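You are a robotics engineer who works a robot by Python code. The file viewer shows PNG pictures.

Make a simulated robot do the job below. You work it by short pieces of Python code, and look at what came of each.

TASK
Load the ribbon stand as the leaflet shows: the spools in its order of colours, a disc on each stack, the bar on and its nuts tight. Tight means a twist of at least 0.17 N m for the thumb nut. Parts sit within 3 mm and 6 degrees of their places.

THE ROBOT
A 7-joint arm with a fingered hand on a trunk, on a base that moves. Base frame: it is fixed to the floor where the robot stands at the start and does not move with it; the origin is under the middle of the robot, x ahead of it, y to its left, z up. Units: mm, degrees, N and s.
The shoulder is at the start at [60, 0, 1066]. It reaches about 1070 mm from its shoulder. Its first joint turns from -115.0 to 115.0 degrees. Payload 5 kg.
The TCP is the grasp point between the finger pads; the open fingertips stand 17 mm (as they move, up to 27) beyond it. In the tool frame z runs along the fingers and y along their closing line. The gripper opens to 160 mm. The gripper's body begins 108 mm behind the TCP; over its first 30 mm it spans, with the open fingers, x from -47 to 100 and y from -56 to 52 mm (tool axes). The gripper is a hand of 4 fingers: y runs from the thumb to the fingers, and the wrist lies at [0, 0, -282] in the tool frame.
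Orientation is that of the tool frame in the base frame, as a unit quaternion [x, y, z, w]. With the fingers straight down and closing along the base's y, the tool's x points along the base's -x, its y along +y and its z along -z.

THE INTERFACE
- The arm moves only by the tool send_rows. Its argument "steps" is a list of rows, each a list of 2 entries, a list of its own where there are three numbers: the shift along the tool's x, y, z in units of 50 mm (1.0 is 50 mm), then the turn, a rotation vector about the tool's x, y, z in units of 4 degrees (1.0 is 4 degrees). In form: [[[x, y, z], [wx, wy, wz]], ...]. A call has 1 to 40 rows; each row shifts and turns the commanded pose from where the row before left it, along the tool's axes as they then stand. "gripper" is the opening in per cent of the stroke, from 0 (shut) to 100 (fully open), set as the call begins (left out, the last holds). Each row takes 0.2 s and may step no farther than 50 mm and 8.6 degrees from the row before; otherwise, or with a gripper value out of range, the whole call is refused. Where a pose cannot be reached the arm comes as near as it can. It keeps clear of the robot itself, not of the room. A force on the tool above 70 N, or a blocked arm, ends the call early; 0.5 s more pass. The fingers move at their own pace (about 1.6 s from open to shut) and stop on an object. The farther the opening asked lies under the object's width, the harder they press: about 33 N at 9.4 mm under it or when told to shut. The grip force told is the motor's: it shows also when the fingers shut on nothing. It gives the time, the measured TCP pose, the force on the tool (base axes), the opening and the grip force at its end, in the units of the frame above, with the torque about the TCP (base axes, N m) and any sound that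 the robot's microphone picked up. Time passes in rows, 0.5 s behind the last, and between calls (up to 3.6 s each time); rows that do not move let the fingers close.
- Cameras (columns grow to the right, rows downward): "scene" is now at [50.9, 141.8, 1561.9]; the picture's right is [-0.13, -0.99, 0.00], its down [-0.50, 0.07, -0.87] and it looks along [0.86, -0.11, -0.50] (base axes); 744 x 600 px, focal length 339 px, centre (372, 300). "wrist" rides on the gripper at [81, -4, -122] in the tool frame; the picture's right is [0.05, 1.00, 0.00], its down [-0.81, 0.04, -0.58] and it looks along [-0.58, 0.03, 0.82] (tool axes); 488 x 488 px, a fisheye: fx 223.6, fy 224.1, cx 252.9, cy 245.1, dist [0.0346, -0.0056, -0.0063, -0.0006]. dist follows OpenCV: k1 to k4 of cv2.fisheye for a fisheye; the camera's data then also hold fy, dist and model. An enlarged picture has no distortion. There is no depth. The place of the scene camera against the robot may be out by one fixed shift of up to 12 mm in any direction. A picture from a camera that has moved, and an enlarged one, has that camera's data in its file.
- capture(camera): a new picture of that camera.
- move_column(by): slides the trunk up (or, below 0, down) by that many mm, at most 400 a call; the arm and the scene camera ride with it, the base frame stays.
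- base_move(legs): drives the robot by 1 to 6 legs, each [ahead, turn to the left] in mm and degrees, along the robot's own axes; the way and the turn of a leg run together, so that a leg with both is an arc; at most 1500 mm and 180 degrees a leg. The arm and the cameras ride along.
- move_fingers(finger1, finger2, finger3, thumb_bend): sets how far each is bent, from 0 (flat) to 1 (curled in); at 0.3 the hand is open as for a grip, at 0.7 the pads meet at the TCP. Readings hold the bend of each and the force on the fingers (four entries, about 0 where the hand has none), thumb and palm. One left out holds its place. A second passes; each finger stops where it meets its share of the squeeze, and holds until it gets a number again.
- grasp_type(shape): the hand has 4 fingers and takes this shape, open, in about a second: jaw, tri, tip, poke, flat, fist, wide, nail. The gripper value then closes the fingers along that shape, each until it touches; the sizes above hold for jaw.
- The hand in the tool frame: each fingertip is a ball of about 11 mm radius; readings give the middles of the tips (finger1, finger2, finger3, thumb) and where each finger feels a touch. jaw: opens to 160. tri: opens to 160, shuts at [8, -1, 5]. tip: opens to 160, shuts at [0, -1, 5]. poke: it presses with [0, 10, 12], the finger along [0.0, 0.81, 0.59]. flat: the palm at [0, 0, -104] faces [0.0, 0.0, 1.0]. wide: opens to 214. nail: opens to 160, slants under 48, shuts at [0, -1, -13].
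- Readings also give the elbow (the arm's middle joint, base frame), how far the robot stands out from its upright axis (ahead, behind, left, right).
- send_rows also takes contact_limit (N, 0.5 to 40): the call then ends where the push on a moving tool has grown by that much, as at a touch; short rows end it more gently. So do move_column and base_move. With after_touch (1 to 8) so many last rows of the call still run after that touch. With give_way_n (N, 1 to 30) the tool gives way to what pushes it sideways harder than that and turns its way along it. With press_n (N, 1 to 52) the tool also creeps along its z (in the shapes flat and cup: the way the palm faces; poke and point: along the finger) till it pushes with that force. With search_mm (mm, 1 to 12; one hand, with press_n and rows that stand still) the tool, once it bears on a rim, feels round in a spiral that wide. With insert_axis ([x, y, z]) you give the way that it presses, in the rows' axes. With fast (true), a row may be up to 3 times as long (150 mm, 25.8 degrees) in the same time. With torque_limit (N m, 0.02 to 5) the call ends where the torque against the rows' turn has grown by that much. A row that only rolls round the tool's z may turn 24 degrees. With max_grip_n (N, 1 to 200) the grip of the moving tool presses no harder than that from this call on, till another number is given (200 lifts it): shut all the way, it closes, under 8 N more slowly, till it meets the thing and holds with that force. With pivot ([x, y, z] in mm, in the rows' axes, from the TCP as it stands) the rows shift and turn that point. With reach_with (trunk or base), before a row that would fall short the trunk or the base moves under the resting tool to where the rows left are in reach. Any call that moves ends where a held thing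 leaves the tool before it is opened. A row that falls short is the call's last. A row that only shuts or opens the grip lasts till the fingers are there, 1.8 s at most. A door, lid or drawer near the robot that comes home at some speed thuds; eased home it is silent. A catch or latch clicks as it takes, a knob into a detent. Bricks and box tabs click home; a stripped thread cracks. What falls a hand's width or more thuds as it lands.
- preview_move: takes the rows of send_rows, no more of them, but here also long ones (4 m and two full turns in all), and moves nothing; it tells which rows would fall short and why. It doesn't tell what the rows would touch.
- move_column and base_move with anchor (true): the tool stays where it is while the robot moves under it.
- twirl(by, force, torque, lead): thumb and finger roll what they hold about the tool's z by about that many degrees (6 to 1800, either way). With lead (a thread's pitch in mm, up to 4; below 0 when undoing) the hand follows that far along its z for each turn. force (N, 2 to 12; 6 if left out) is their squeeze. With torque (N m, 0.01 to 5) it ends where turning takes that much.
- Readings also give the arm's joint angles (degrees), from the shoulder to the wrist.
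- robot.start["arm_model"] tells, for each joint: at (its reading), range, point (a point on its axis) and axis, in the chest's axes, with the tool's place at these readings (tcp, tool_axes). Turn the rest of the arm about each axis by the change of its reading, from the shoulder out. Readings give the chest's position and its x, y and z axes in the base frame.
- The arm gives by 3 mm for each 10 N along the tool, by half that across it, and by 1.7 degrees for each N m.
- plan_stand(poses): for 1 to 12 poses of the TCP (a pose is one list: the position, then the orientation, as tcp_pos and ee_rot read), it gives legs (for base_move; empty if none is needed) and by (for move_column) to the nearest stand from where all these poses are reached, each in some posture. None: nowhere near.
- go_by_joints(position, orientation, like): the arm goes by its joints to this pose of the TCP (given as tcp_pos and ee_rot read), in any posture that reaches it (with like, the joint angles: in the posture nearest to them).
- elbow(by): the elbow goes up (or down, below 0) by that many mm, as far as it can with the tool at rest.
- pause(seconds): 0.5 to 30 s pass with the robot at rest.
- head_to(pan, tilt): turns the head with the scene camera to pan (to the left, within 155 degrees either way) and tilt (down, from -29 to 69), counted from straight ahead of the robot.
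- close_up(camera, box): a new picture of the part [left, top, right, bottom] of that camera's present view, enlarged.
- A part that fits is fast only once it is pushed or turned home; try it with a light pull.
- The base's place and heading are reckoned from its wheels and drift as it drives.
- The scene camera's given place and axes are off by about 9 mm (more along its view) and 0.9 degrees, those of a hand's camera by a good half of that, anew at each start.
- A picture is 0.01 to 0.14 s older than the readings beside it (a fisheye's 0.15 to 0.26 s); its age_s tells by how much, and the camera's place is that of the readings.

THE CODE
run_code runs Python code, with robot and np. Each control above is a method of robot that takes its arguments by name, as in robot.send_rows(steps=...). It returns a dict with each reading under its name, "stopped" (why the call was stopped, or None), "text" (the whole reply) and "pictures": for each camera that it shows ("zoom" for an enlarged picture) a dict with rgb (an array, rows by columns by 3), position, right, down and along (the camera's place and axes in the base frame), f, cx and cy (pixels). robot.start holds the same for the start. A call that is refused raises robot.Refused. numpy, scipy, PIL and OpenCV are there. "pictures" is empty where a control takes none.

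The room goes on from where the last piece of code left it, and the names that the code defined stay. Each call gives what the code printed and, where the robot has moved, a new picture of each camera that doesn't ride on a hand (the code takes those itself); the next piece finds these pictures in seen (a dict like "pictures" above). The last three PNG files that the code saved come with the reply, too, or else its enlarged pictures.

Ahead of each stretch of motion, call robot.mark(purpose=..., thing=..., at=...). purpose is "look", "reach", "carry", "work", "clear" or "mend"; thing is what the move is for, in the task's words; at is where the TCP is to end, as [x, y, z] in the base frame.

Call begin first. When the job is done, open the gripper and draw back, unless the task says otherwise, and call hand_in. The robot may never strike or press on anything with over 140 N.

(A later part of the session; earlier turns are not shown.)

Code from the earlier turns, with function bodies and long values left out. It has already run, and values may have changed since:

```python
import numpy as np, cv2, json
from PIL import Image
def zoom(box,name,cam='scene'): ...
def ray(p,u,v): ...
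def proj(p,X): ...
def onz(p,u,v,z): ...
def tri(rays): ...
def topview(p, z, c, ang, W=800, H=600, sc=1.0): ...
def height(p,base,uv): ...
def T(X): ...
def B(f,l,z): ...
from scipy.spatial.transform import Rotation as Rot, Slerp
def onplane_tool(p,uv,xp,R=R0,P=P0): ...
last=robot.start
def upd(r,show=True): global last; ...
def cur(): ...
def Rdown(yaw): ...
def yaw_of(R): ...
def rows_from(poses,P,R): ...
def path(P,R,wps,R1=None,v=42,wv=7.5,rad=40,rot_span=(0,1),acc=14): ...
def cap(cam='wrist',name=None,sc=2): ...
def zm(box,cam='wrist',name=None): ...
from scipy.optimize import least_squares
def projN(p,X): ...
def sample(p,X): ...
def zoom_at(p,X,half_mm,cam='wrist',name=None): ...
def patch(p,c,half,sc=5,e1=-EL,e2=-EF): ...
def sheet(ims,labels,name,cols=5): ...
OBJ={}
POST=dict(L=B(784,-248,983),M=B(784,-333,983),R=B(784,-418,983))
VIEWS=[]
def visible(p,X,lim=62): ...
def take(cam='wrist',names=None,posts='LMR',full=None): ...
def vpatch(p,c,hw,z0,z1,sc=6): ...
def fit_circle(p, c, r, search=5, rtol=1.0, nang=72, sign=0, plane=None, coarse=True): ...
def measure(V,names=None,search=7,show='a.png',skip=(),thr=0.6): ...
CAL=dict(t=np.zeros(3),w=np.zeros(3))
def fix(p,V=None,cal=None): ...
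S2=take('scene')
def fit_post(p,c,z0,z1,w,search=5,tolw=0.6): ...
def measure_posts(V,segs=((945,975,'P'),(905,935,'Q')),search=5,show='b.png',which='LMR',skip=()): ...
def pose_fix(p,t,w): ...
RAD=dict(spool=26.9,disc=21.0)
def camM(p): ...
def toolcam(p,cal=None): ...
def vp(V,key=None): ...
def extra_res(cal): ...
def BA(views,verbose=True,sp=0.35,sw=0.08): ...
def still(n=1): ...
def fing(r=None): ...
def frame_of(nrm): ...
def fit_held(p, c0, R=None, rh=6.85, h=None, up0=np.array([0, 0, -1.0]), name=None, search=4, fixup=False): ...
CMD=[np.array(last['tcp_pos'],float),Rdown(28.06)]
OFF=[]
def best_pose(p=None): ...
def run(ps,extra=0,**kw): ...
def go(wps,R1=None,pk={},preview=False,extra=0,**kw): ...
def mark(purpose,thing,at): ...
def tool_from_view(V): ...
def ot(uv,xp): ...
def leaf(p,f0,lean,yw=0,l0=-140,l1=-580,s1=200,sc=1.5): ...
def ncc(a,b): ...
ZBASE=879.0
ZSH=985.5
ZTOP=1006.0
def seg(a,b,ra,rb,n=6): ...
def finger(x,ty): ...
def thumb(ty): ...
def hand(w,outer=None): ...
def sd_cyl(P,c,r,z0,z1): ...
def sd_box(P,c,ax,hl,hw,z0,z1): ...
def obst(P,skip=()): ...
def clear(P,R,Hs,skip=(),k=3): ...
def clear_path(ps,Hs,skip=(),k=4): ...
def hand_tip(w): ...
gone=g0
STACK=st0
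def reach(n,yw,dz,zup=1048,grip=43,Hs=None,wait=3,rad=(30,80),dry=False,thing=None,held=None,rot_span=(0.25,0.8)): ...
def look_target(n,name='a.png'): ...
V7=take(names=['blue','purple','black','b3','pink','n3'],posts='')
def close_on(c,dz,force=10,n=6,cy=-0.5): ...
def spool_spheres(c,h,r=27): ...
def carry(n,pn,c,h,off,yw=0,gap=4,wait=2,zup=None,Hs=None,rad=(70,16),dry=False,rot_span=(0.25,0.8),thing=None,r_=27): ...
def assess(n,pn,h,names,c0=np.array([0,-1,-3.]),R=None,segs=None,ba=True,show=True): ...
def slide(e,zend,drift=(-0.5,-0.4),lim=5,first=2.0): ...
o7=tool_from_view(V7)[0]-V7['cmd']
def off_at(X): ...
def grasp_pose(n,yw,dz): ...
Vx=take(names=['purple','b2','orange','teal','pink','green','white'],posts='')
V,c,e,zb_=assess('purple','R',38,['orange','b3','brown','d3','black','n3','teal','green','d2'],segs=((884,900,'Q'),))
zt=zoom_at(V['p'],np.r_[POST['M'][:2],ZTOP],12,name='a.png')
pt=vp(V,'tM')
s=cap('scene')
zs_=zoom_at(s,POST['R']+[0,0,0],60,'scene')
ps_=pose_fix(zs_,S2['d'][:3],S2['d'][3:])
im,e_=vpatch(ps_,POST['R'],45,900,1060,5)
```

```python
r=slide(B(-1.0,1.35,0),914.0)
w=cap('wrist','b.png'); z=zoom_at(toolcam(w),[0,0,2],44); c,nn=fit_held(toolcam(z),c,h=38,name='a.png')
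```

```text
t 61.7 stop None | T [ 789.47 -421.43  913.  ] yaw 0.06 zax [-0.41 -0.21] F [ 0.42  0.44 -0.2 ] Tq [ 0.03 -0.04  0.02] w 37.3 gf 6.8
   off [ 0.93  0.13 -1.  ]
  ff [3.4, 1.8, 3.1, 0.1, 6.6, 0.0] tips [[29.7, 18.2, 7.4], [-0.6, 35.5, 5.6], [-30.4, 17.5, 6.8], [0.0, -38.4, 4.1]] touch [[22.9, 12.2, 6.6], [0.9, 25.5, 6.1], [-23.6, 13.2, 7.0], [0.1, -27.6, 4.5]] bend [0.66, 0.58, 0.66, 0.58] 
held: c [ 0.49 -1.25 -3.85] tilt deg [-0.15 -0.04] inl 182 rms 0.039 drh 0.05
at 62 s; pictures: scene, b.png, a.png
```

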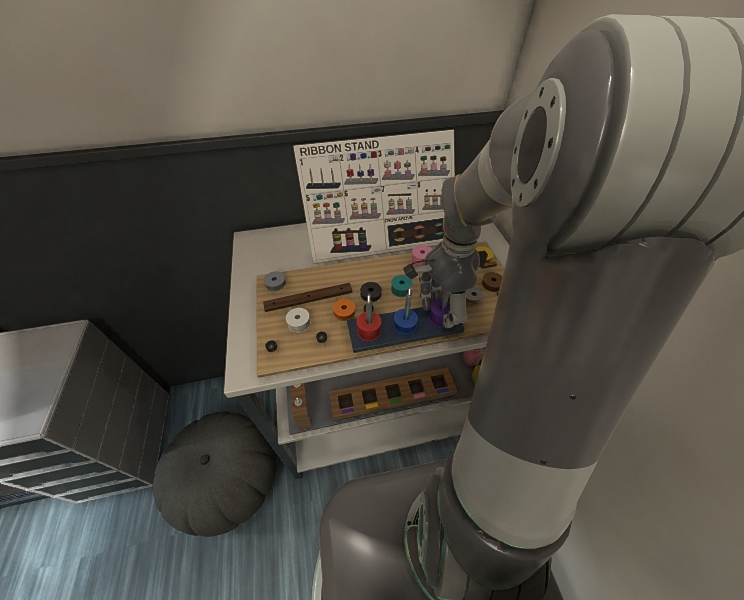

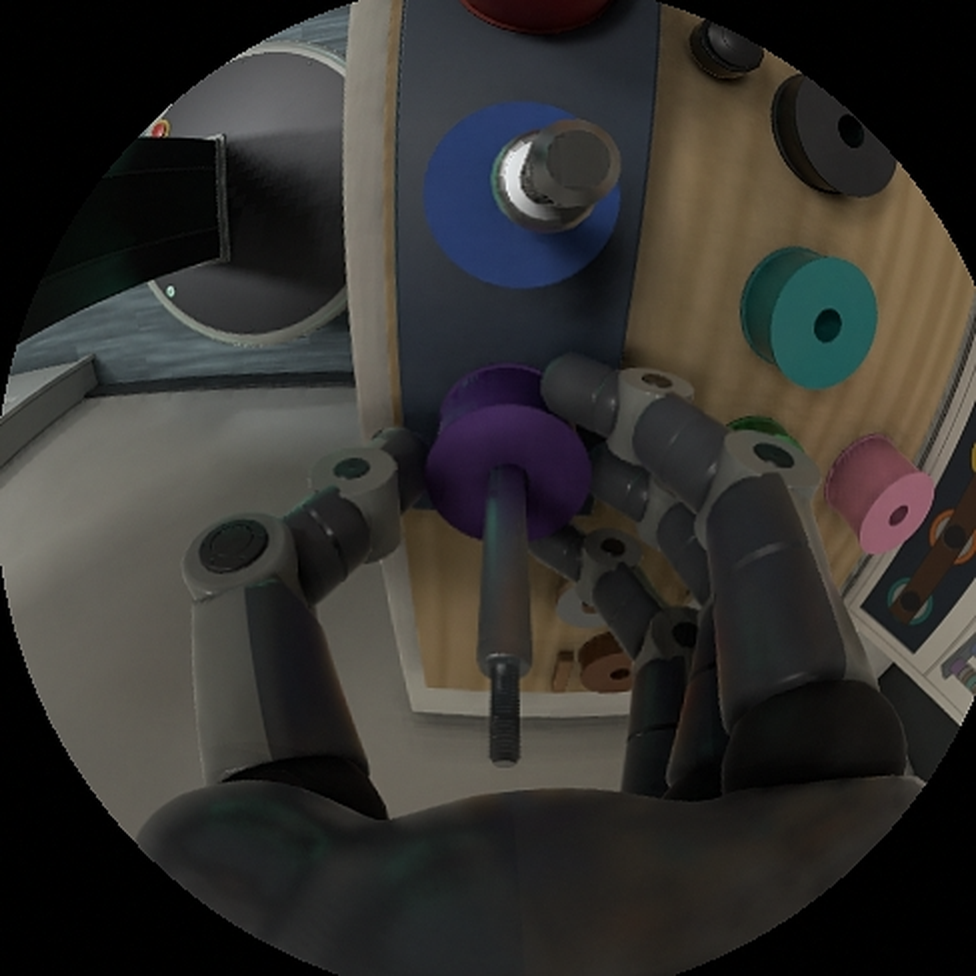

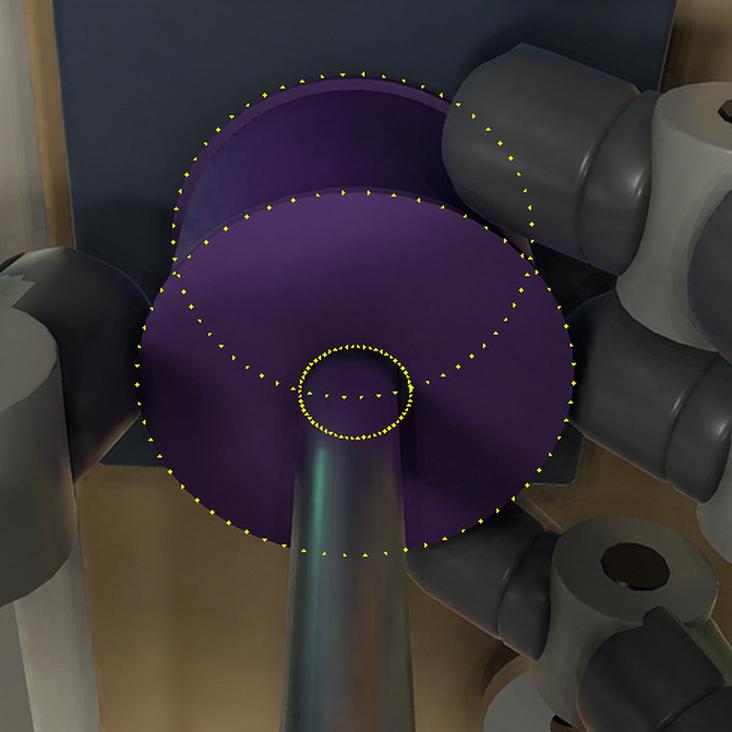

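```python
STACK['R']=ZBASE+38
def BA(views,verbose=False,sp=0.6,sw=0.08,quiet=False):
    names=sorted({n for V in views for n in V.get('m',{})})
    x0=np.r_[CAL['t'],CAL['w'],RAD['spool'],RAD['disc'],np.concatenate([POST[n][:2] for n in 'LMR']),np.concatenate([OBJ[n]['X'] for n in names]),np.concatenate([V.get('d',np.zeros(6)) for V in views])]
    no=14; nv=no+3*len(names); idx={n:i for i,n in enumerate(names)}
    Xp=x0[no:nv].copy(); data=[]
    def rc(p,m): a=np.array([(m['uv'][0]-p['cx'])/p['f'],(m['uv'][1]-p['cy'])/p['f'],1]); return a/np.linalg.norm(a)
    for V in views:
        ms=list(V.get('m',{}).items()); pm=list(V.get('pm',{}).items()); tm=list(V.get('tm',{}).items())
        data.append(dict(n=[n for n,m in ms],i=np.array([idx[n] for n,m in ms],int),a=np.array([rc(V['z'][n],m) for n,m in ms]).reshape(-1,3),
            k=np.array([5 if n[0]=='n' else 1 for n,m in ms]),hasR=np.array([m['qR']>0.6 for n,m in ms],bool),Rr=np.array([m['R']/(m['cz']-m['z']) for n,m in ms]),
            big=np.array([OBJ[n]['r']>25 for n,m in ms],bool),pn=[k for k,m in pm],pi=np.array(['LMR'.index(k[0]) for k,m in pm],int),pa=np.array([rc(V['z'][m['key']],m) for k,m in pm]).reshape(-1,3),
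            tm=[('LMR'.index(k),rc(V['z'][m['key']],m),m['z']) for k,m in tm],M=camM(V['p']),o=V['p']['position']))
    def res(x,lab=None):
        cal=dict(t=x[:3],w=x[3:6]); Rc=Rot.from_rotvec(np.radians(cal['w'])).as_matrix()
        out=[x[:3]/4,x[3:6]/0.5,np.array(extra_res(cal)),(x[no:nv]-Xp)/40]
        if lab is not None: lab+=['cal']*6+['tip']*len(out[2])+['prior']*len(Xp)
        XX=x[no:nv].reshape(-1,3); PP=x[8:14].reshape(3,2); DD=x[nv:].reshape(-1,6); RW=Rot.from_rotvec(np.radians(DD[:,3:])).as_matrix()
        for k,V in enumerate(views):
            d=DD[k]; wr=V['cam']=='wrist'; D=data[k]
            out+=[d[:3]/(V.get('sp',sp) if wr else V.get('sp',12)),d[3:]/(V.get('sw',sw) if wr else V.get('sw',1.0))]
            if lab is not None: lab+=['pose%d'%V['id']]*6
            M=D['M']; o=D['o']
            if wr: o=o+M@cal['t']; M=M@Rc
            o=o+d[:3]; M=RW[k]@M
            if len(D['i']):
                X=XX[D['i']]; c=(X-o)@M; dist=np.linalg.norm(c,axis=1); a=D['a']
                cr=np.c_[a[:,1]*c[:,2]-a[:,2]*c[:,1],a[:,2]*c[:,0]-a[:,0]*c[:,2],a[:,0]*c[:,1]-a[:,1]*c[:,0]]
                out.append((cr/((0.06+dist*0.0002)*D['k'])[:,None]).ravel())
                out.append(((D['Rr']*(o[2]-X[:,2])-np.where(D['big'],x[6],x[7]))/0.08)[D['hasR']])
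                if lab is not None: lab+=['%d %s'%(V['id'],n) for n in D['n'] for _ in range(3)]+['%d %s R'%(V['id'],n) for n,h in zip(D['n'],D['hasR']) if h]
            if len(D['pi']):
                dd=(D['pa']@M.T)[:,:2]; dd/=np.linalg.norm(dd,axis=1)[:,None]; q=PP[D['pi']]-o[:2]
                out.append((dd[:,0]*q[:,1]-dd[:,1]*q[:,0])/0.2)
                if lab is not None: lab+=['%d post%s'%(V['id'],n) for n in D['pn']]
            for i,a,z in D['tm']:
                dd=M@a; out.append(((o+dd*(z-o[2])/dd[2])[:2]-PP[i])/0.08)
                if lab is not None: lab+=['%d tip%d'%(V['id'],i)]*2
        return np.concatenate(out)
    sol=least_squares(res,x0,loss='soft_l1',f_scale=2.0,x_scale='jac',max_nfev=25); x=sol.x
    CAL['t'],CAL['w']=x[:3].copy(),x[3:6].copy(); RAD['spool'],RAD['disc']=x[6],x[7]
    for i,n in enumerate('LMR'): POST[n][:2]=x[8+2*i:10+2*i]
    for n in names: OBJ[n]['X']=x[no+3*idx[n]:no+3*idx[n]+3].copy()
    for k,V in enumerate(views): V['d']=x[nv+6*k:nv+6*k+6].copy()
    lab=[]; rr=res(x,lab)
    print('rms',np.sqrt(np.mean(rr**2)).round(2),'cal',CAL['t'],CAL['w'],'R',x[6:8],'big',[(l,round(float(v),1)) for l,v in zip(lab,rr) if abs(v)>3],'posts',[T(POST[n])[:2] for n in 'LMR'])
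    if verbose:
        for n in names: print(n,T(OBJ[n]['X']))
def add_tip(V,n):
    key='t'+n
    if key not in V['z']: V['z'][key]=zoom_at(V['p'],np.r_[POST[n][:2],ZTOP],12)
    p=vp(V,key); cc,rr,q_,e_=fit_circle(p,np.r_[POST[n][:2],ZTOP],1.95,2.5,0.2,sign=-1)
    c2,r2,q2,e2=fit_circle(p,np.r_[POST[n][:2],ZSH-1],5.87,2.5,0.2)
    ok=q_>0.7 and np.linalg.norm((cc-c2)[:2])<0.4
    print('tip',n,T(cc-POST[n])[:2],round(rr,2),q_,T(c2-POST[n])[:2],ok)
    if ok: V.setdefault('tm',{})[n]=dict(key=key,uv=np.array(projN(p,cc)),z=ZTOP)
add_tip(V,'M')
def assess(n,pn,h,names,c0=np.array([0,-1,-3.]),R=None,segs=None,show=True):
    names=[k for k in names if k not in gone]
    V=take(names=names,posts=pn if segs else '',full='b.png' if show else None); V['cmd']=CMD[0].copy(); measure(V,show='c.png' if show else None,search=3,thr=0.72)
    V['hz']=zoom_at(toolcam(V['p']),[0,0,2],44)
    if segs: measure_posts(V,segs=segs,search=2.5,show=None,which=pn); print({k:round(m['w'],2) for k,m in V['pm'].items()})
    if pn!='L': add_tip(V,dict(M='L',R='M')[pn])
    BA(VIEWS)
    c,nn=fit_held(toolcam(V['hz']),c0,h=h,R=R,name='a.png')
    P,Rt=tool_from_view(V); top=P+Rt@c; up=Rt@nn; bot=top-h*up; e=bot-POST[pn]
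    print('seen',list(V['m']),'tool-cmd',T(P-CMD[0]),'tool-read',T(P-V['tcp'])); print('bottom z %.1f err f,l'%bot[2],T(e)[:2],'top err',T(top-POST[pn])[:2],'tilt',np.degrees(T(up)[:2]))
    e[2]=0; return V,c,e,bot[2]
o7=B(1.2,-0.5,-1.7)
r=reach('pink',20,4.5); fing()
c,nn=look_target('pink')
```

```text
tip M [0.3  0.11] 1.97 1.0 [0.31 0.14] True
clear [(6.1, 'stackR'), (6.8, 'pink'), (8.4, 'green'), (14.6, 'leaflet')]
t 66.4 stop None | T [ 992.22 -440.75  896.9 ] yaw 19.49 zax [-0.43 -0.19] F [ 0.44 -0.42  0.9 ] Tq [ 0.    0.   -0.02] w 69.2 gf 0.2
   n 17 off [ 0.57 -0.71 -1.12] [-0.19  0.43 -0.51] []
  ff [0.0, 0.0, 0.0, 0.0, 0.0, 0.1] tips [[30.1, 44.5, 6.8], [0.4, 45.0, 5.9], [-30.4, 45.0, 7.0], [0.4, -47.9, 3.7]] touch None bend [0.53, 0.53, 0.53, 0.53] 
held: c [-0.5   0.95 -2.86] tilt deg [-0.23 -0.69] inl 240 rms 0.031 drh 0.06
at 66 s; pictures: scene, b.png, a.png
```

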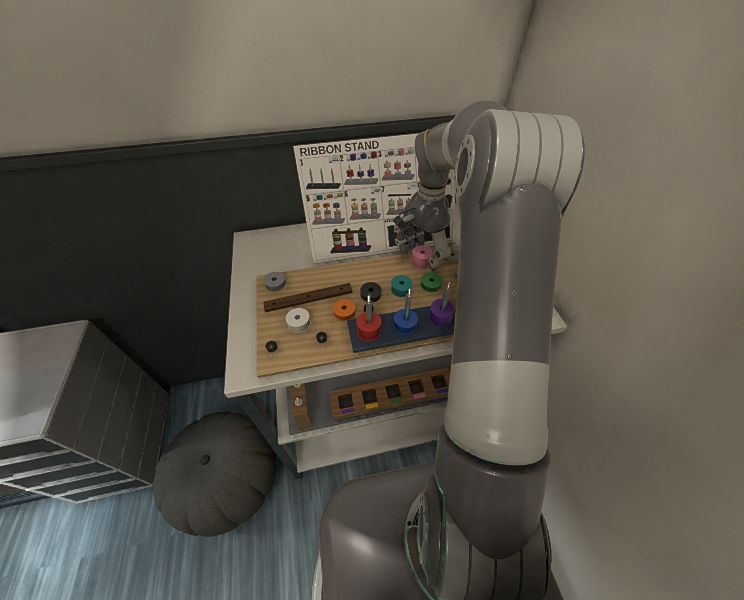

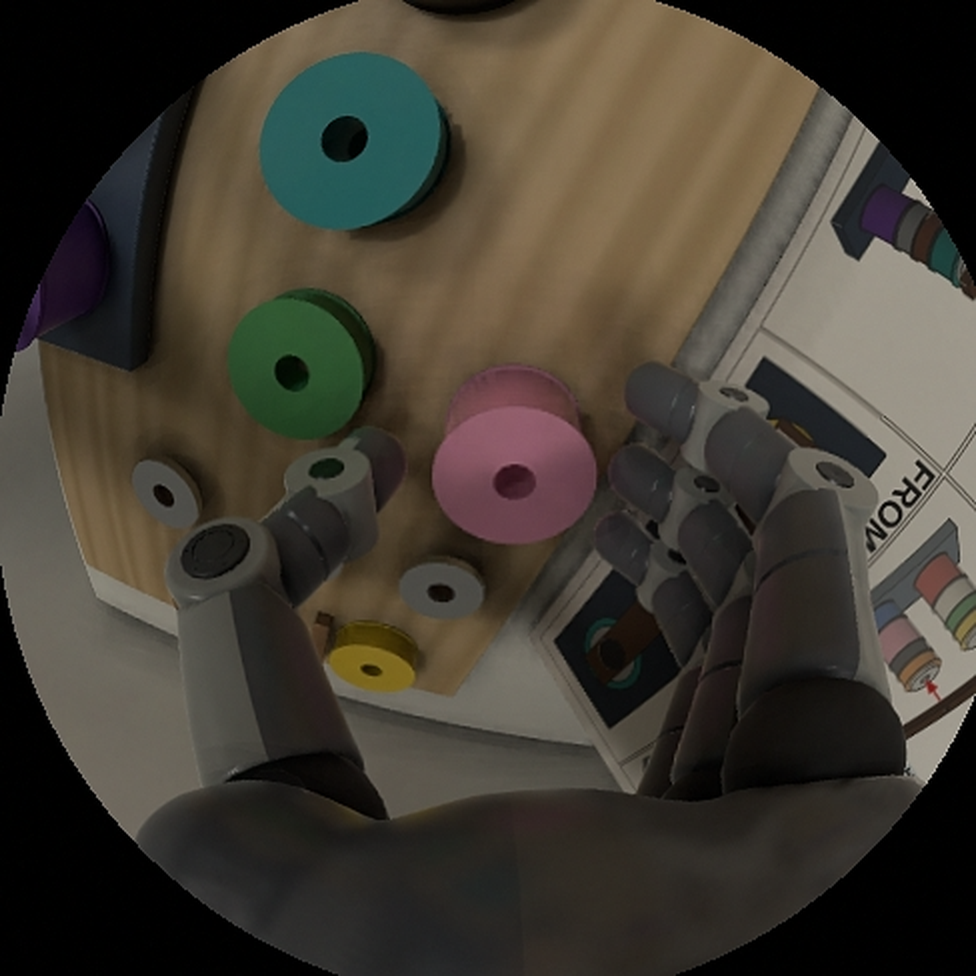

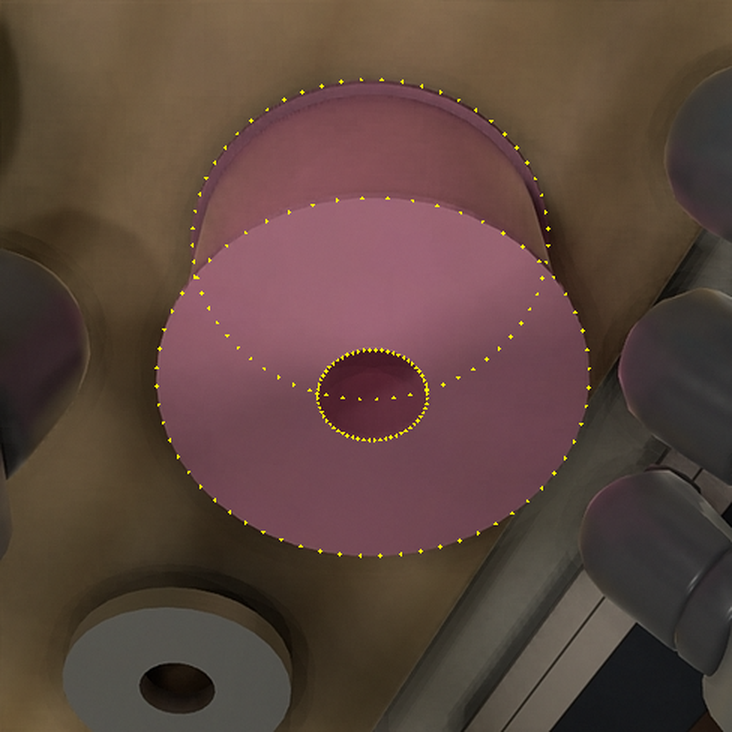

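```python
def landmarks(names,search=4):
    Vx=take(names=[n for n in names if n not in gone],posts=''); Vx['cmd']=CMD[0].copy(); measure(Vx,show=None,search=search,thr=0.8); print(list(Vx['m'])); return Vx
landmarks(['pink','teal','green','d1','d3','yellow'])
r=close_on(c,4,n=10,cy=-1)
c,nn=look_target('pink',None)
assert last['gripper_force']>3
r=carry('pink','M',c*[1,0.7,1],38,B(0.2,-0.6,-0.2),wait=0 if last['gripper_force']>6 else 2)
V,c,e,zb_=assess('pink','M',38,['orange','b3','brown','d3','black','n3','n2'])
```

```text
['yellow', 'pink', 'green', 'teal', 'd1', 'd3']
t 69.0 stop None | T [ 994.94 -439.95  894.6 ] yaw 19.49 zax [-0.27 -0.21] F [ 0.66 -0.45 -0.1 ] Tq [-0.   -0.02 -0.01] w 38.0 gf 7.4
   n 11 off [ 1.3  -0.11 -2.27] [-0.21  0.27 -0.51] []
  ff [2.1, 2.1, 1.8, 0.1, 6.6, 0.0] tips [[29.9, 18.1, 7.3], [-0.1, 35.0, 5.8], [-31.0, 19.1, 6.8], [0.1, -37.9, 3.9]] touch [[22.4, 14.1, 6.9], [-0.6, 25.7, 5.7], [-23.2, 13.2, 5.8], [-0.4, -27.0, 4.3]] bend [0.66, 0.58, 0.66, 0.57] 
held: c [-0.23 -1.13 -5.63] tilt deg [-0.41 -0.  ] inl 237 rms 0.035 drh 0.06
clear [(15.8, 'postM'), (21.9, 'green'), (33.7, 'leaflet'), (43.1, 'd1')]
t 72.5 stop None | T [ 790.72 -334.29 1021.9 ] yaw -0.09 zax [-0.2  -0.11] F [ 0.61  0.19 -1.2 ] Tq [-0.02  0.   -0.02] w 38.1 gf 10.1
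   n 17 off [ 2.32  0.27 -0.17] [-0.11  0.2  -0.09] []
  ff [3.3, 3.3, 2.9, 0.1, 9.0, 0.1] tips [[29.3, 17.2, 6.2], [-0.1, 35.0, 5.8], [-29.9, 19.2, 5.9], [0.1, -37.1, 3.7]] touch [[23.4, 13.2, 5.9], [0.5, 26.4, 5.9], [-22.5, 14.0, 5.8], [0.1, -27.1, 4.6]] bend [0.67, 0.58, 0.66, 0.58] 
tip L [-0.61 -0.33] 1.96 1.0 [-0.57 -0.3 ] True
rms 0.57 cal [-2.5   0.67 -0.7 ] [-0.12  0.29  0.24] R [26.85 20.91] big [('1 purple R', -3.1)] posts [array([ 788.13, -250.74]), array([ 787.81, -335.46]), array([ 787.53, -420.28])]
held: c [-0.3  -0.96 -5.89] tilt deg [-0.82 -0.12] inl 223 rms 0.032 drh 0.06
seen ['brown', 'orange', 'b3', 'n2', 'n3'] tool-cmd [2.56 0.25 0.  ] tool-read [ 0.24 -0.02  0.18]
bottom z 990.0 err f,l [2.13 1.3 ] top err [2.21 0.86] tilt [ 0.11 -0.65]
at 73 s; pictures: scene, b.png, c.png, a.png
```

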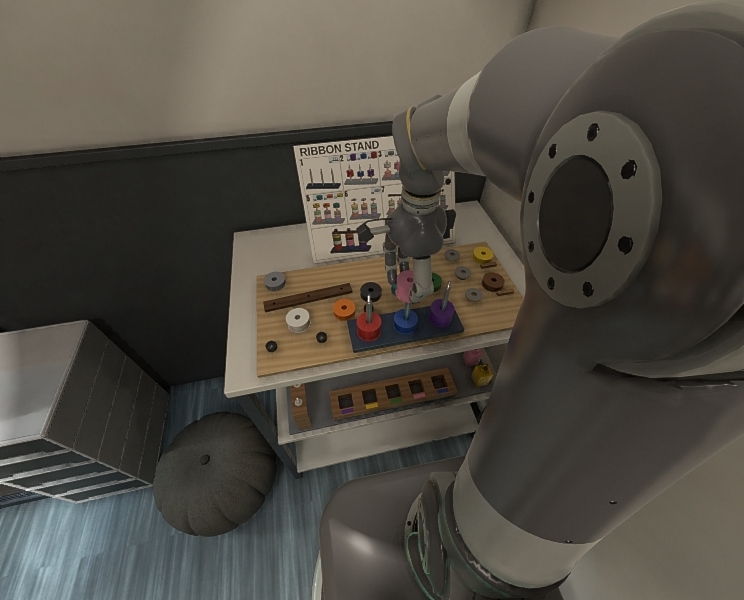

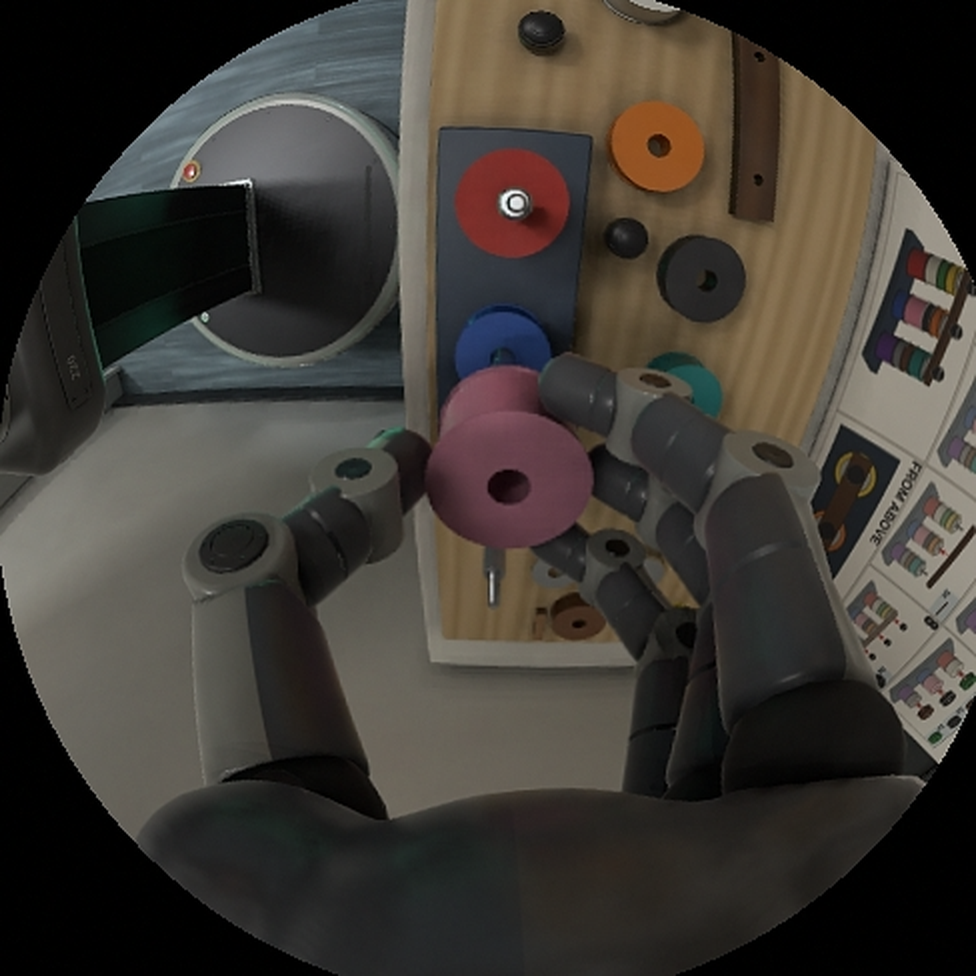

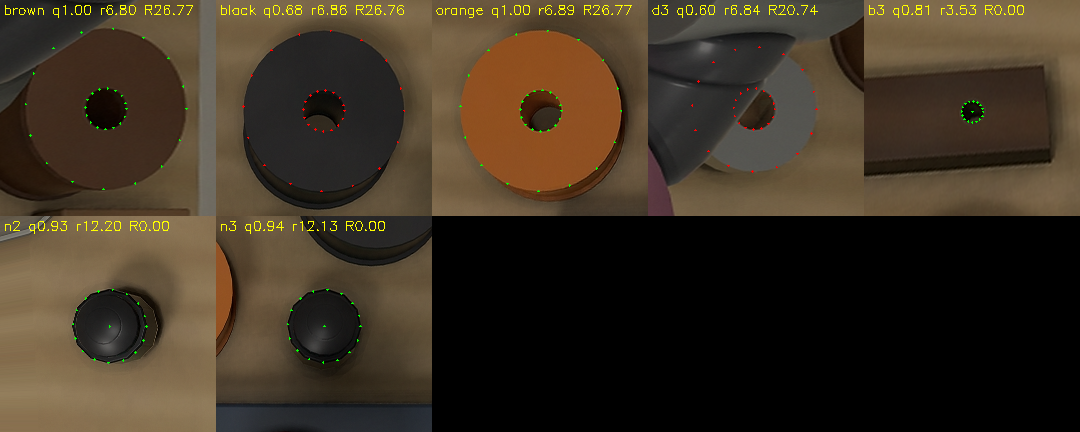

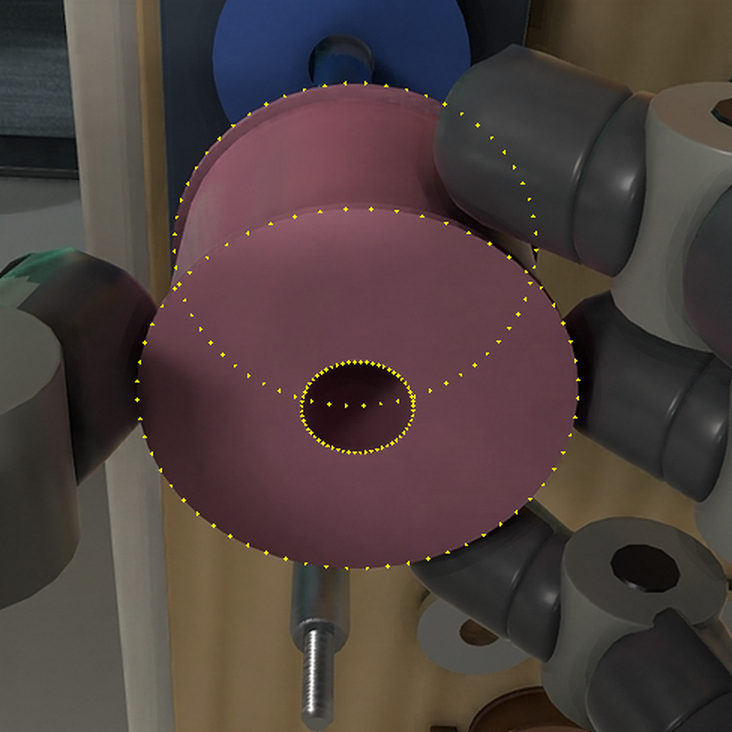

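```python
def drift_for(V,mean=(0.8,-0.2),k=0.7):
    o=T(tool_from_view(V)[0]-V['cmd']); return tuple(-k*(np.array(mean)-o[:2]))
def seatz(V,pn,zb_,gap=0.3): return CMD[0][2]-(zb_-STACK[pn])+gap
r=slide(B(2.15,1.1,0),seatz(V,'M',zb_),drift=drift_for(V))
w=cap('wrist','b.png'); z=zoom_at(toolcam(w),[0,0,2],44); c,nn=fit_held(toolcam(z),c,h=38,name='a.png')
```

```text
t 76.7 stop None | T [ 788.44 -334.79  937.  ] yaw -0.09 zax [-0.2  -0.11] F [-0.18  0.97 -0.9 ] Tq [ 0.02 -0.    0.01] w 37.8 gf 9.9
   off [ 1.15  0.61 -0.4 ]
  ff [3.1, 3.5, 3.6, 0.1, 9.0, 0.0] tips [[29.3, 17.2, 6.2], [-0.1, 35.0, 5.8], [-30.2, 18.0, 5.6], [0.1, -37.1, 3.7]] touch [[23.2, 12.8, 5.7], [0.5, 26.3, 6.2], [-23.4, 13.4, 6.2], [0.0, -27.6, 4.7]] bend [0.67, 0.58, 0.66, 0.58] 
held: c [-0.19 -0.9  -5.88] tilt deg [-0.4   0.04] inl 184 rms 0.037 drh 0.07
at 77 s; pictures: scene, b.png, a.png
```

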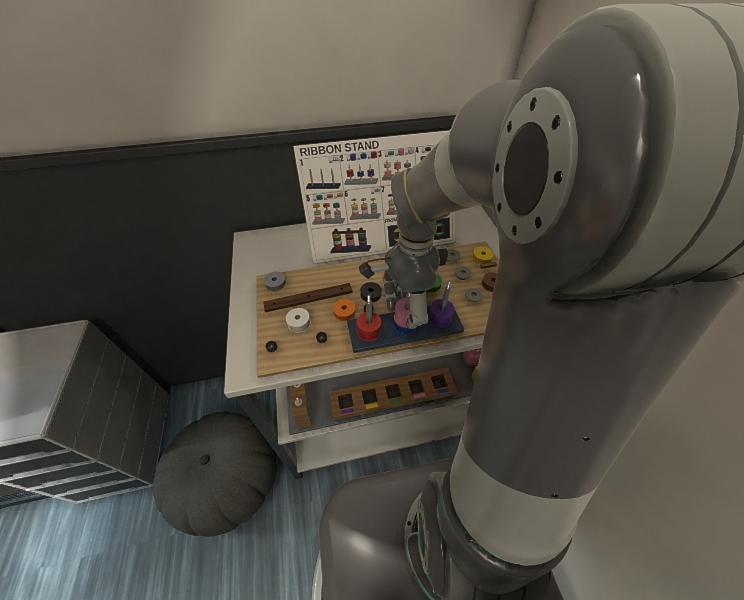

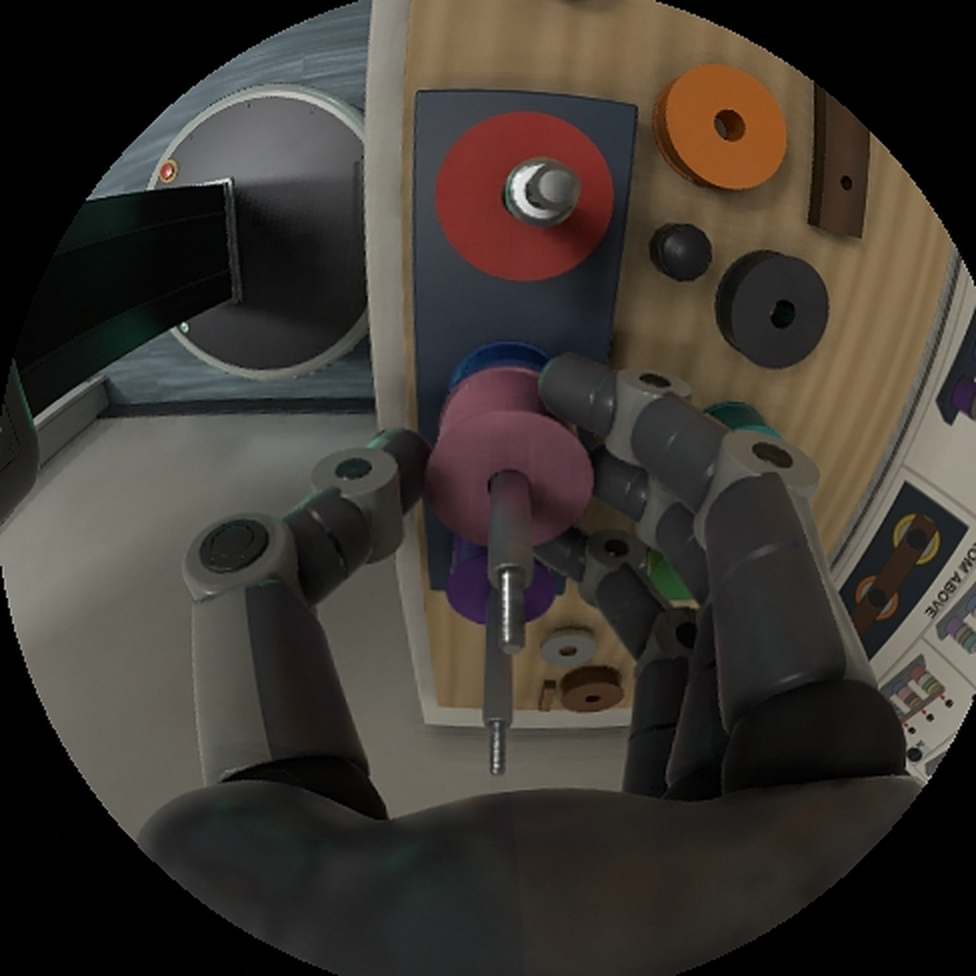

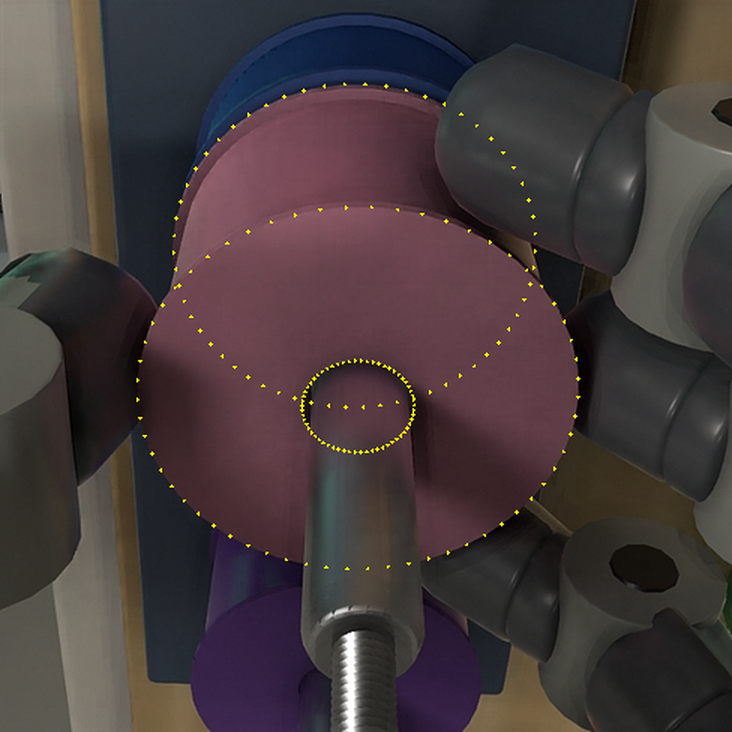

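```python
STACK['M']+=38
def reach(n,yw,dz,zup=1048,grip=43,Hs=None,wait=3,rad=(30,80),dry=False,thing=None,rot_span=(0.25,0.8),minc=1.5):
    G,R=grasp_pose(n,yw,dz); P=CMD[0]
    ps=path(P,CMD[1],[[P[0],P[1],zup],[G[0],G[1],zup],G],R,rad=list(rad),rot_span=rot_span,acc=12,wv=8.4)
    Hs=hand(grip*1.6) if Hs is None else Hs
    cl=clear_path(ps,Hs); print('clear',cl,len(ps))
    if dry: print(robot.preview_move(steps=rows_from(ps,*CMD))['text'][:200]); return ps
    assert cl[0][0]>minc
    ps=[(CMD[0].copy(),CMD[1].copy())]*wait+ps
    mark('reach',thing or (n+' spool'),G)
    return run(ps,extra=0,**({} if grip is None else dict(gripper=grip)))
for yw in(-70,-75,-80,-85): reach('white',yw,2,grip=42,dry=True,rot_span=(0.17,0.85))
```

```text
clear [(5.2, 'stackM'), (6.1, 'white'), (7.5, 'board'), (8.7, 'bar')] 15
every row is in reach
fingertips at the last pose, as now bent (base frame): [[792.0, 420.0, 881.0], [789.0, 385.0, 881.0], [758.0, 371.0, 882.0], [731.0, 427.0, 883.0]]
clear [(5.2, 'stackM'), (6.1, 'white'), (7.5, 'board'), (11.6, 'bar')] 16
every row is in reach
fingertips at the last pose, as now bent (base frame): [[793.0, 418.0, 881.0], [787.0, 383.0, 882.0], [755.0, 372.0, 882.0], [733.0, 430.0, 883.0]]
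clear [(5.2, 'stackM'), (6.1, 'white'), (7.5, 'board'), (10.9, 'n2')] 17
every row is in reach
fingertips at the last pose, as now bent (base frame): [[794.0, 414.0, 881.0], [785.0, 381.0, 882.0], [752.0, 372.0, 882.0], [735.0, 432.0, 883.0]]
clear [(5.2, 'stackM'), (6.2, 'white'), (6.6, 'n2'), (7.5, 'board')] 18
every row is in reach
fingertips at the last pose, as now bent (base frame): [[795.0, 412.0, 881.0], [783.0, 379.0, 881.0], [749.0, 373.0, 882.0], [737.0, 434.0, 883.0]]
at 77 s; pictures: scene
```

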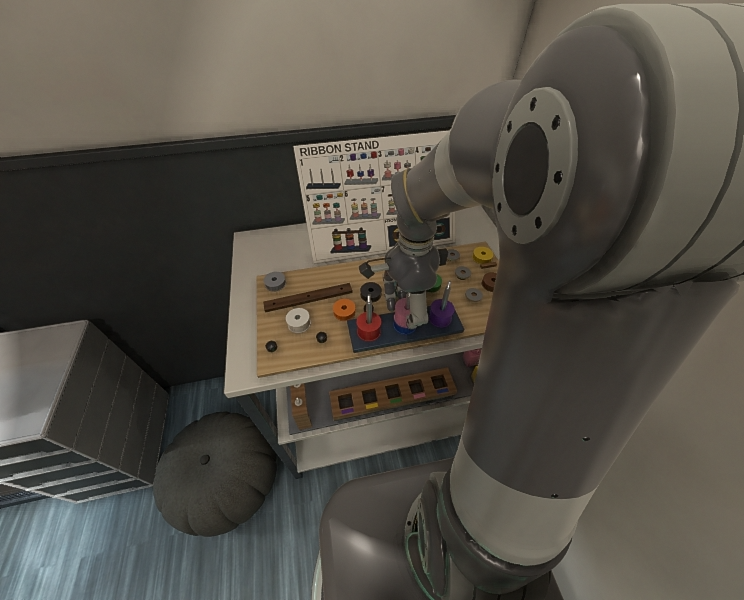

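```python
r=reach('white',-73,2.5,grip=42,rot_span=(0.17,0.85)); fing()
c,nn=look_target('white')
landmarks(['white','b1','b2','b3','grey','orange','n1','n2'])
```

```text
clear [(5.2, 'stackM'), (6.1, 'white'), (7.0, 'board'), (10.2, 'bar')] 16
t 81.8 stop None | T [857.14 -93.39 886.3 ] yaw -72.96 zax [-0.24 -0.08] F [ 0.44 -0.06 -0.3 ] Tq [-0.01 -0.    0.02] w 67.9 gf 0.0
   n 19 off [ 2.18  2.29 -1.41] [-0.08  0.24  0.04] []
  ff [0.0, 0.1, 0.0, 0.0, 0.0, 0.0] tips [[30.4, 44.8, 7.2], [0.7, 44.5, 6.0], [-29.7, 44.8, 5.9], [0.0, -46.5, 3.5]] touch None bend [0.53, 0.53, 0.53, 0.53] 
held: c [-1.78 -0.93 -0.75] tilt deg [-0.53 -0.08] inl 243 rms 0.033 drh 0.06
['white', 'b1', 'b2', 'b3']
at 82 s; pictures: scene, b.png, a.png
```

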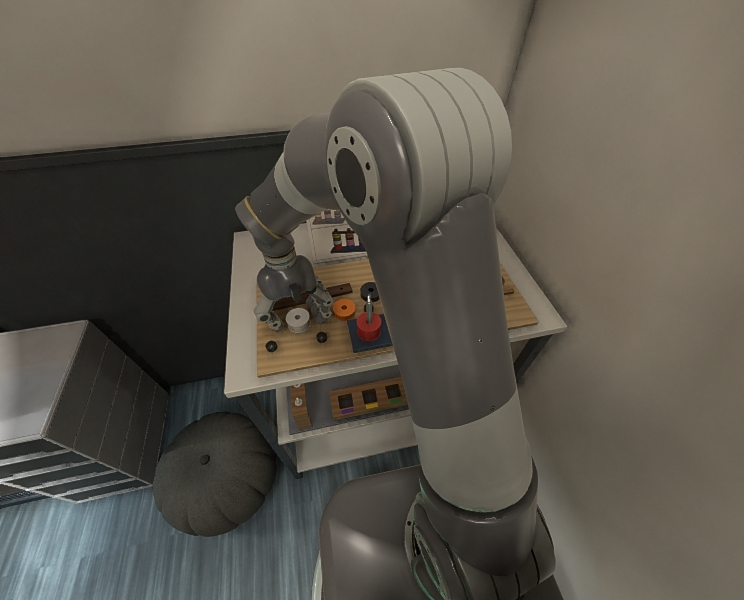

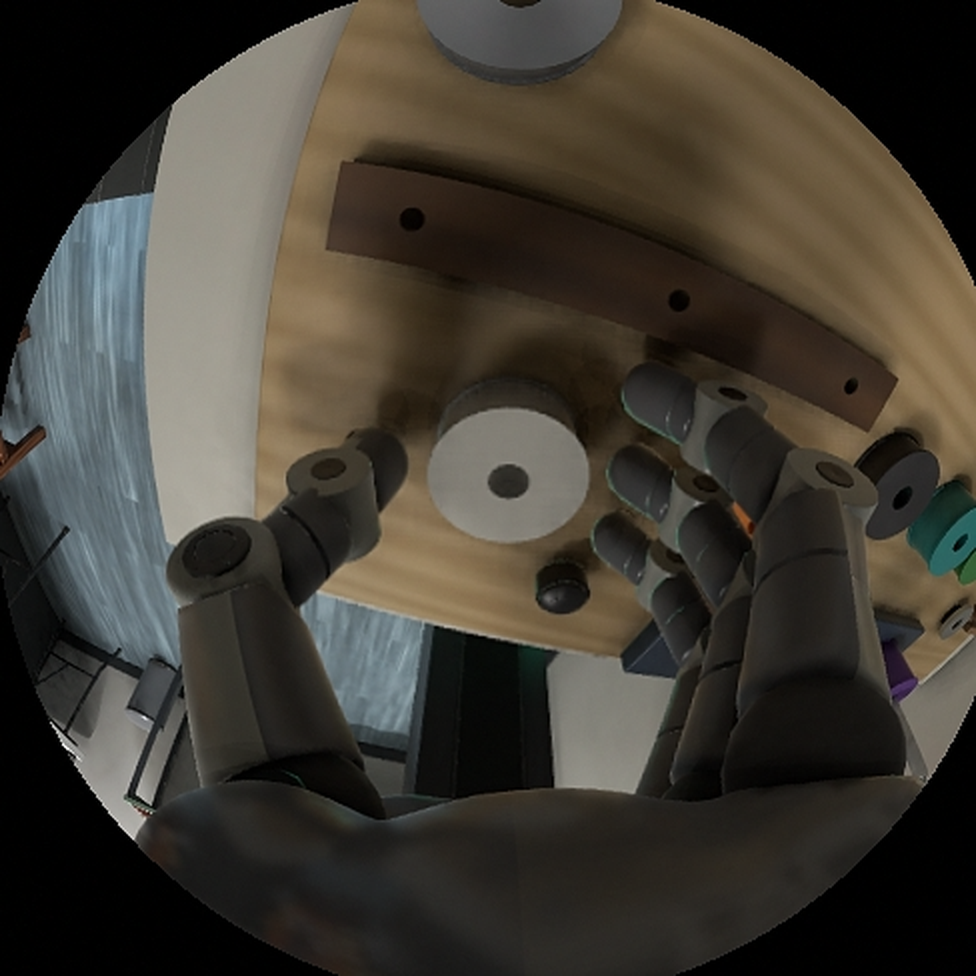

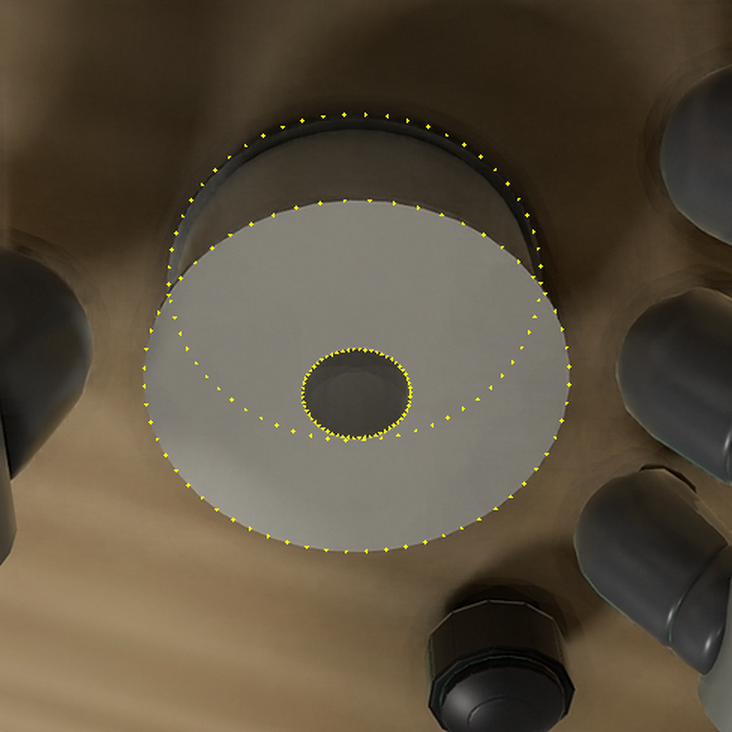

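```python
for V_ in VIEWS:
    if V_['cam']=='wrist' and T(V_['tcp'])[0]>840 and V_['tcp'][2]<920: V_['sp']=2.5; V_['sw']=0.2
c_=c.copy(); c_[2]=-3
r=close_on(c_*[0.7,1,1],3,n=10,cy=-1)
c,nn=look_target('white',None)
assert last['gripper_force']>3
def carry(n,pn,c,h,off,yw=0,gap=4,wait=2,zup=None,Hs=None,rad=(70,16),dry=False,rot_span=(0.2,0.85),thing=None,r_=27,zref=None):
    R=Rdown(yw); low=c[2]+h
    E=POST[pn]-R@np.array([c[0],c[1],0])-off; E[2]=(ZSH if zref is None else zref)+gap+low-off[2]
    zup=zup or ZTOP+max(low,17)+30; P=CMD[0]
    ps=path(P,CMD[1],[[P[0],P[1],zup],[E[0],E[1],zup],[E[0],E[1],ZTOP+low+8]],R,rad=list(rad),rot_span=rot_span,acc=12,wv=8.4)
    z0=ps[-1][0][2]
    ps+=[(np.array([E[0],E[1],z0+(E[2]-z0)*f]),R) for f in (0.35,0.7,0.92,1,1)]
    Hs=np.r_[hand(52,17) if Hs is None else Hs,spool_spheres(c,h,r_)]
    cl=clear_path(ps[1:],Hs,(n,'board')); print('clear',cl)
    if dry: print(robot.preview_move(steps=rows_from(ps,*CMD))['text'][:200]); return ps
    assert cl[0][0]>1.5
    ps=[(CMD[0].copy(),CMD[1].copy())]*wait+ps
    mark('carry',thing or '%s spool onto the %s post'%(n,dict(L='left',M='middle',R='right')[pn]),[E[0],E[1],STACK[pn]+low])
    r=run(ps); fing(); gone.add(n); return r
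r=carry('white','L',c*[1,0.7,1],26,B(0.8,-0.2,-0.2),wait=0 if last['gripper_force']>6 else 2,rot_span=(0.12,0.9))
V,c,e,zb_=assess('white','L',26,['orange','b3','b2','brown','d3','n2','n1'])
```

```text
t 84.4 stop None | T [856.46 -94.74 885.6 ] yaw -72.96 zax [-0.15 -0.21] F [-0.44  0.42 -0.5 ] Tq [-0.02 -0.02  0.  ] w 38.2 gf 9.5
   n 11 off [ 2.67  1.36 -2.11] [-0.21  0.15  0.04] []
  ff [3.2, 1.6, 1.2, 0.0, 5.6, 0.0] tips [[30.3, 13.0, 6.9], [-0.3, 34.7, 5.7], [-30.6, 21.6, 5.5], [0.8, -37.9, 3.9]] touch [[23.5, 9.2, 6.7], [-0.7, 25.1, 6.4], [-22.2, 16.2, 5.7], [-1.9, -28.4, 4.3]] bend [0.69, 0.58, 0.65, 0.57] 
held: c [-1.83 -2.5  -1.78] tilt deg [-0.41 -0.08] inl 233 rms 0.035 drh 0.05
clear [(15.6, 'postL'), (16.2, 'n2'), (20.3, 'bar'), (28.4, 'n1')]
t 88.4 stop None | T [ 792.09 -248.22 1012.  ] yaw -0.25 zax [-0.51 -0.01] F [ 0.22 -0.39 -0.6 ] Tq [ 0.01 -0.03 -0.01] w 38.2 gf 7.3
   n 19 off [ 3.01  0.49 -1.92] [-0.01  0.51 -0.25] []
  ff [2.9, 2.7, 1.9, 0.0, 6.2, 0.0] tips [[30.6, 12.3, 6.6], [-0.3, 34.7, 5.7], [-30.4, 20.9, 4.9], [-0.1, -37.5, 3.5]] touch [[22.7, 9.1, 5.7], [-0.8, 25.5, 6.4], [-22.9, 16.2, 5.2], [-1.1, -27.9, 4.2]] bend [0.69, 0.58, 0.65, 0.57] 
rms 0.55 cal [-2.5   0.64 -0.57] [-0.14  0.31  0.22] R [26.82 20.89] big [('1 purple R', -3.0)] posts [array([ 788.21, -250.73]), array([ 787.93, -335.38]), array([ 787.68, -420.15])]
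held: c [-1.98 -1.16 -2.54] tilt deg [-0.09  0.36] inl 222 rms 0.034 drh 0.05
seen ['brown', 'orange', 'd3', 'b2', 'b3', 'n2'] tool-cmd [2.55 0.35 0.07] tool-read [-0.46 -0.14  1.99]
bottom z 990.5 err f,l [1.91 0.37] top err [2.27 0.4 ] tilt [0.77 0.07]
at 88 s; pictures: scene, b.png, c.png, a.png
```

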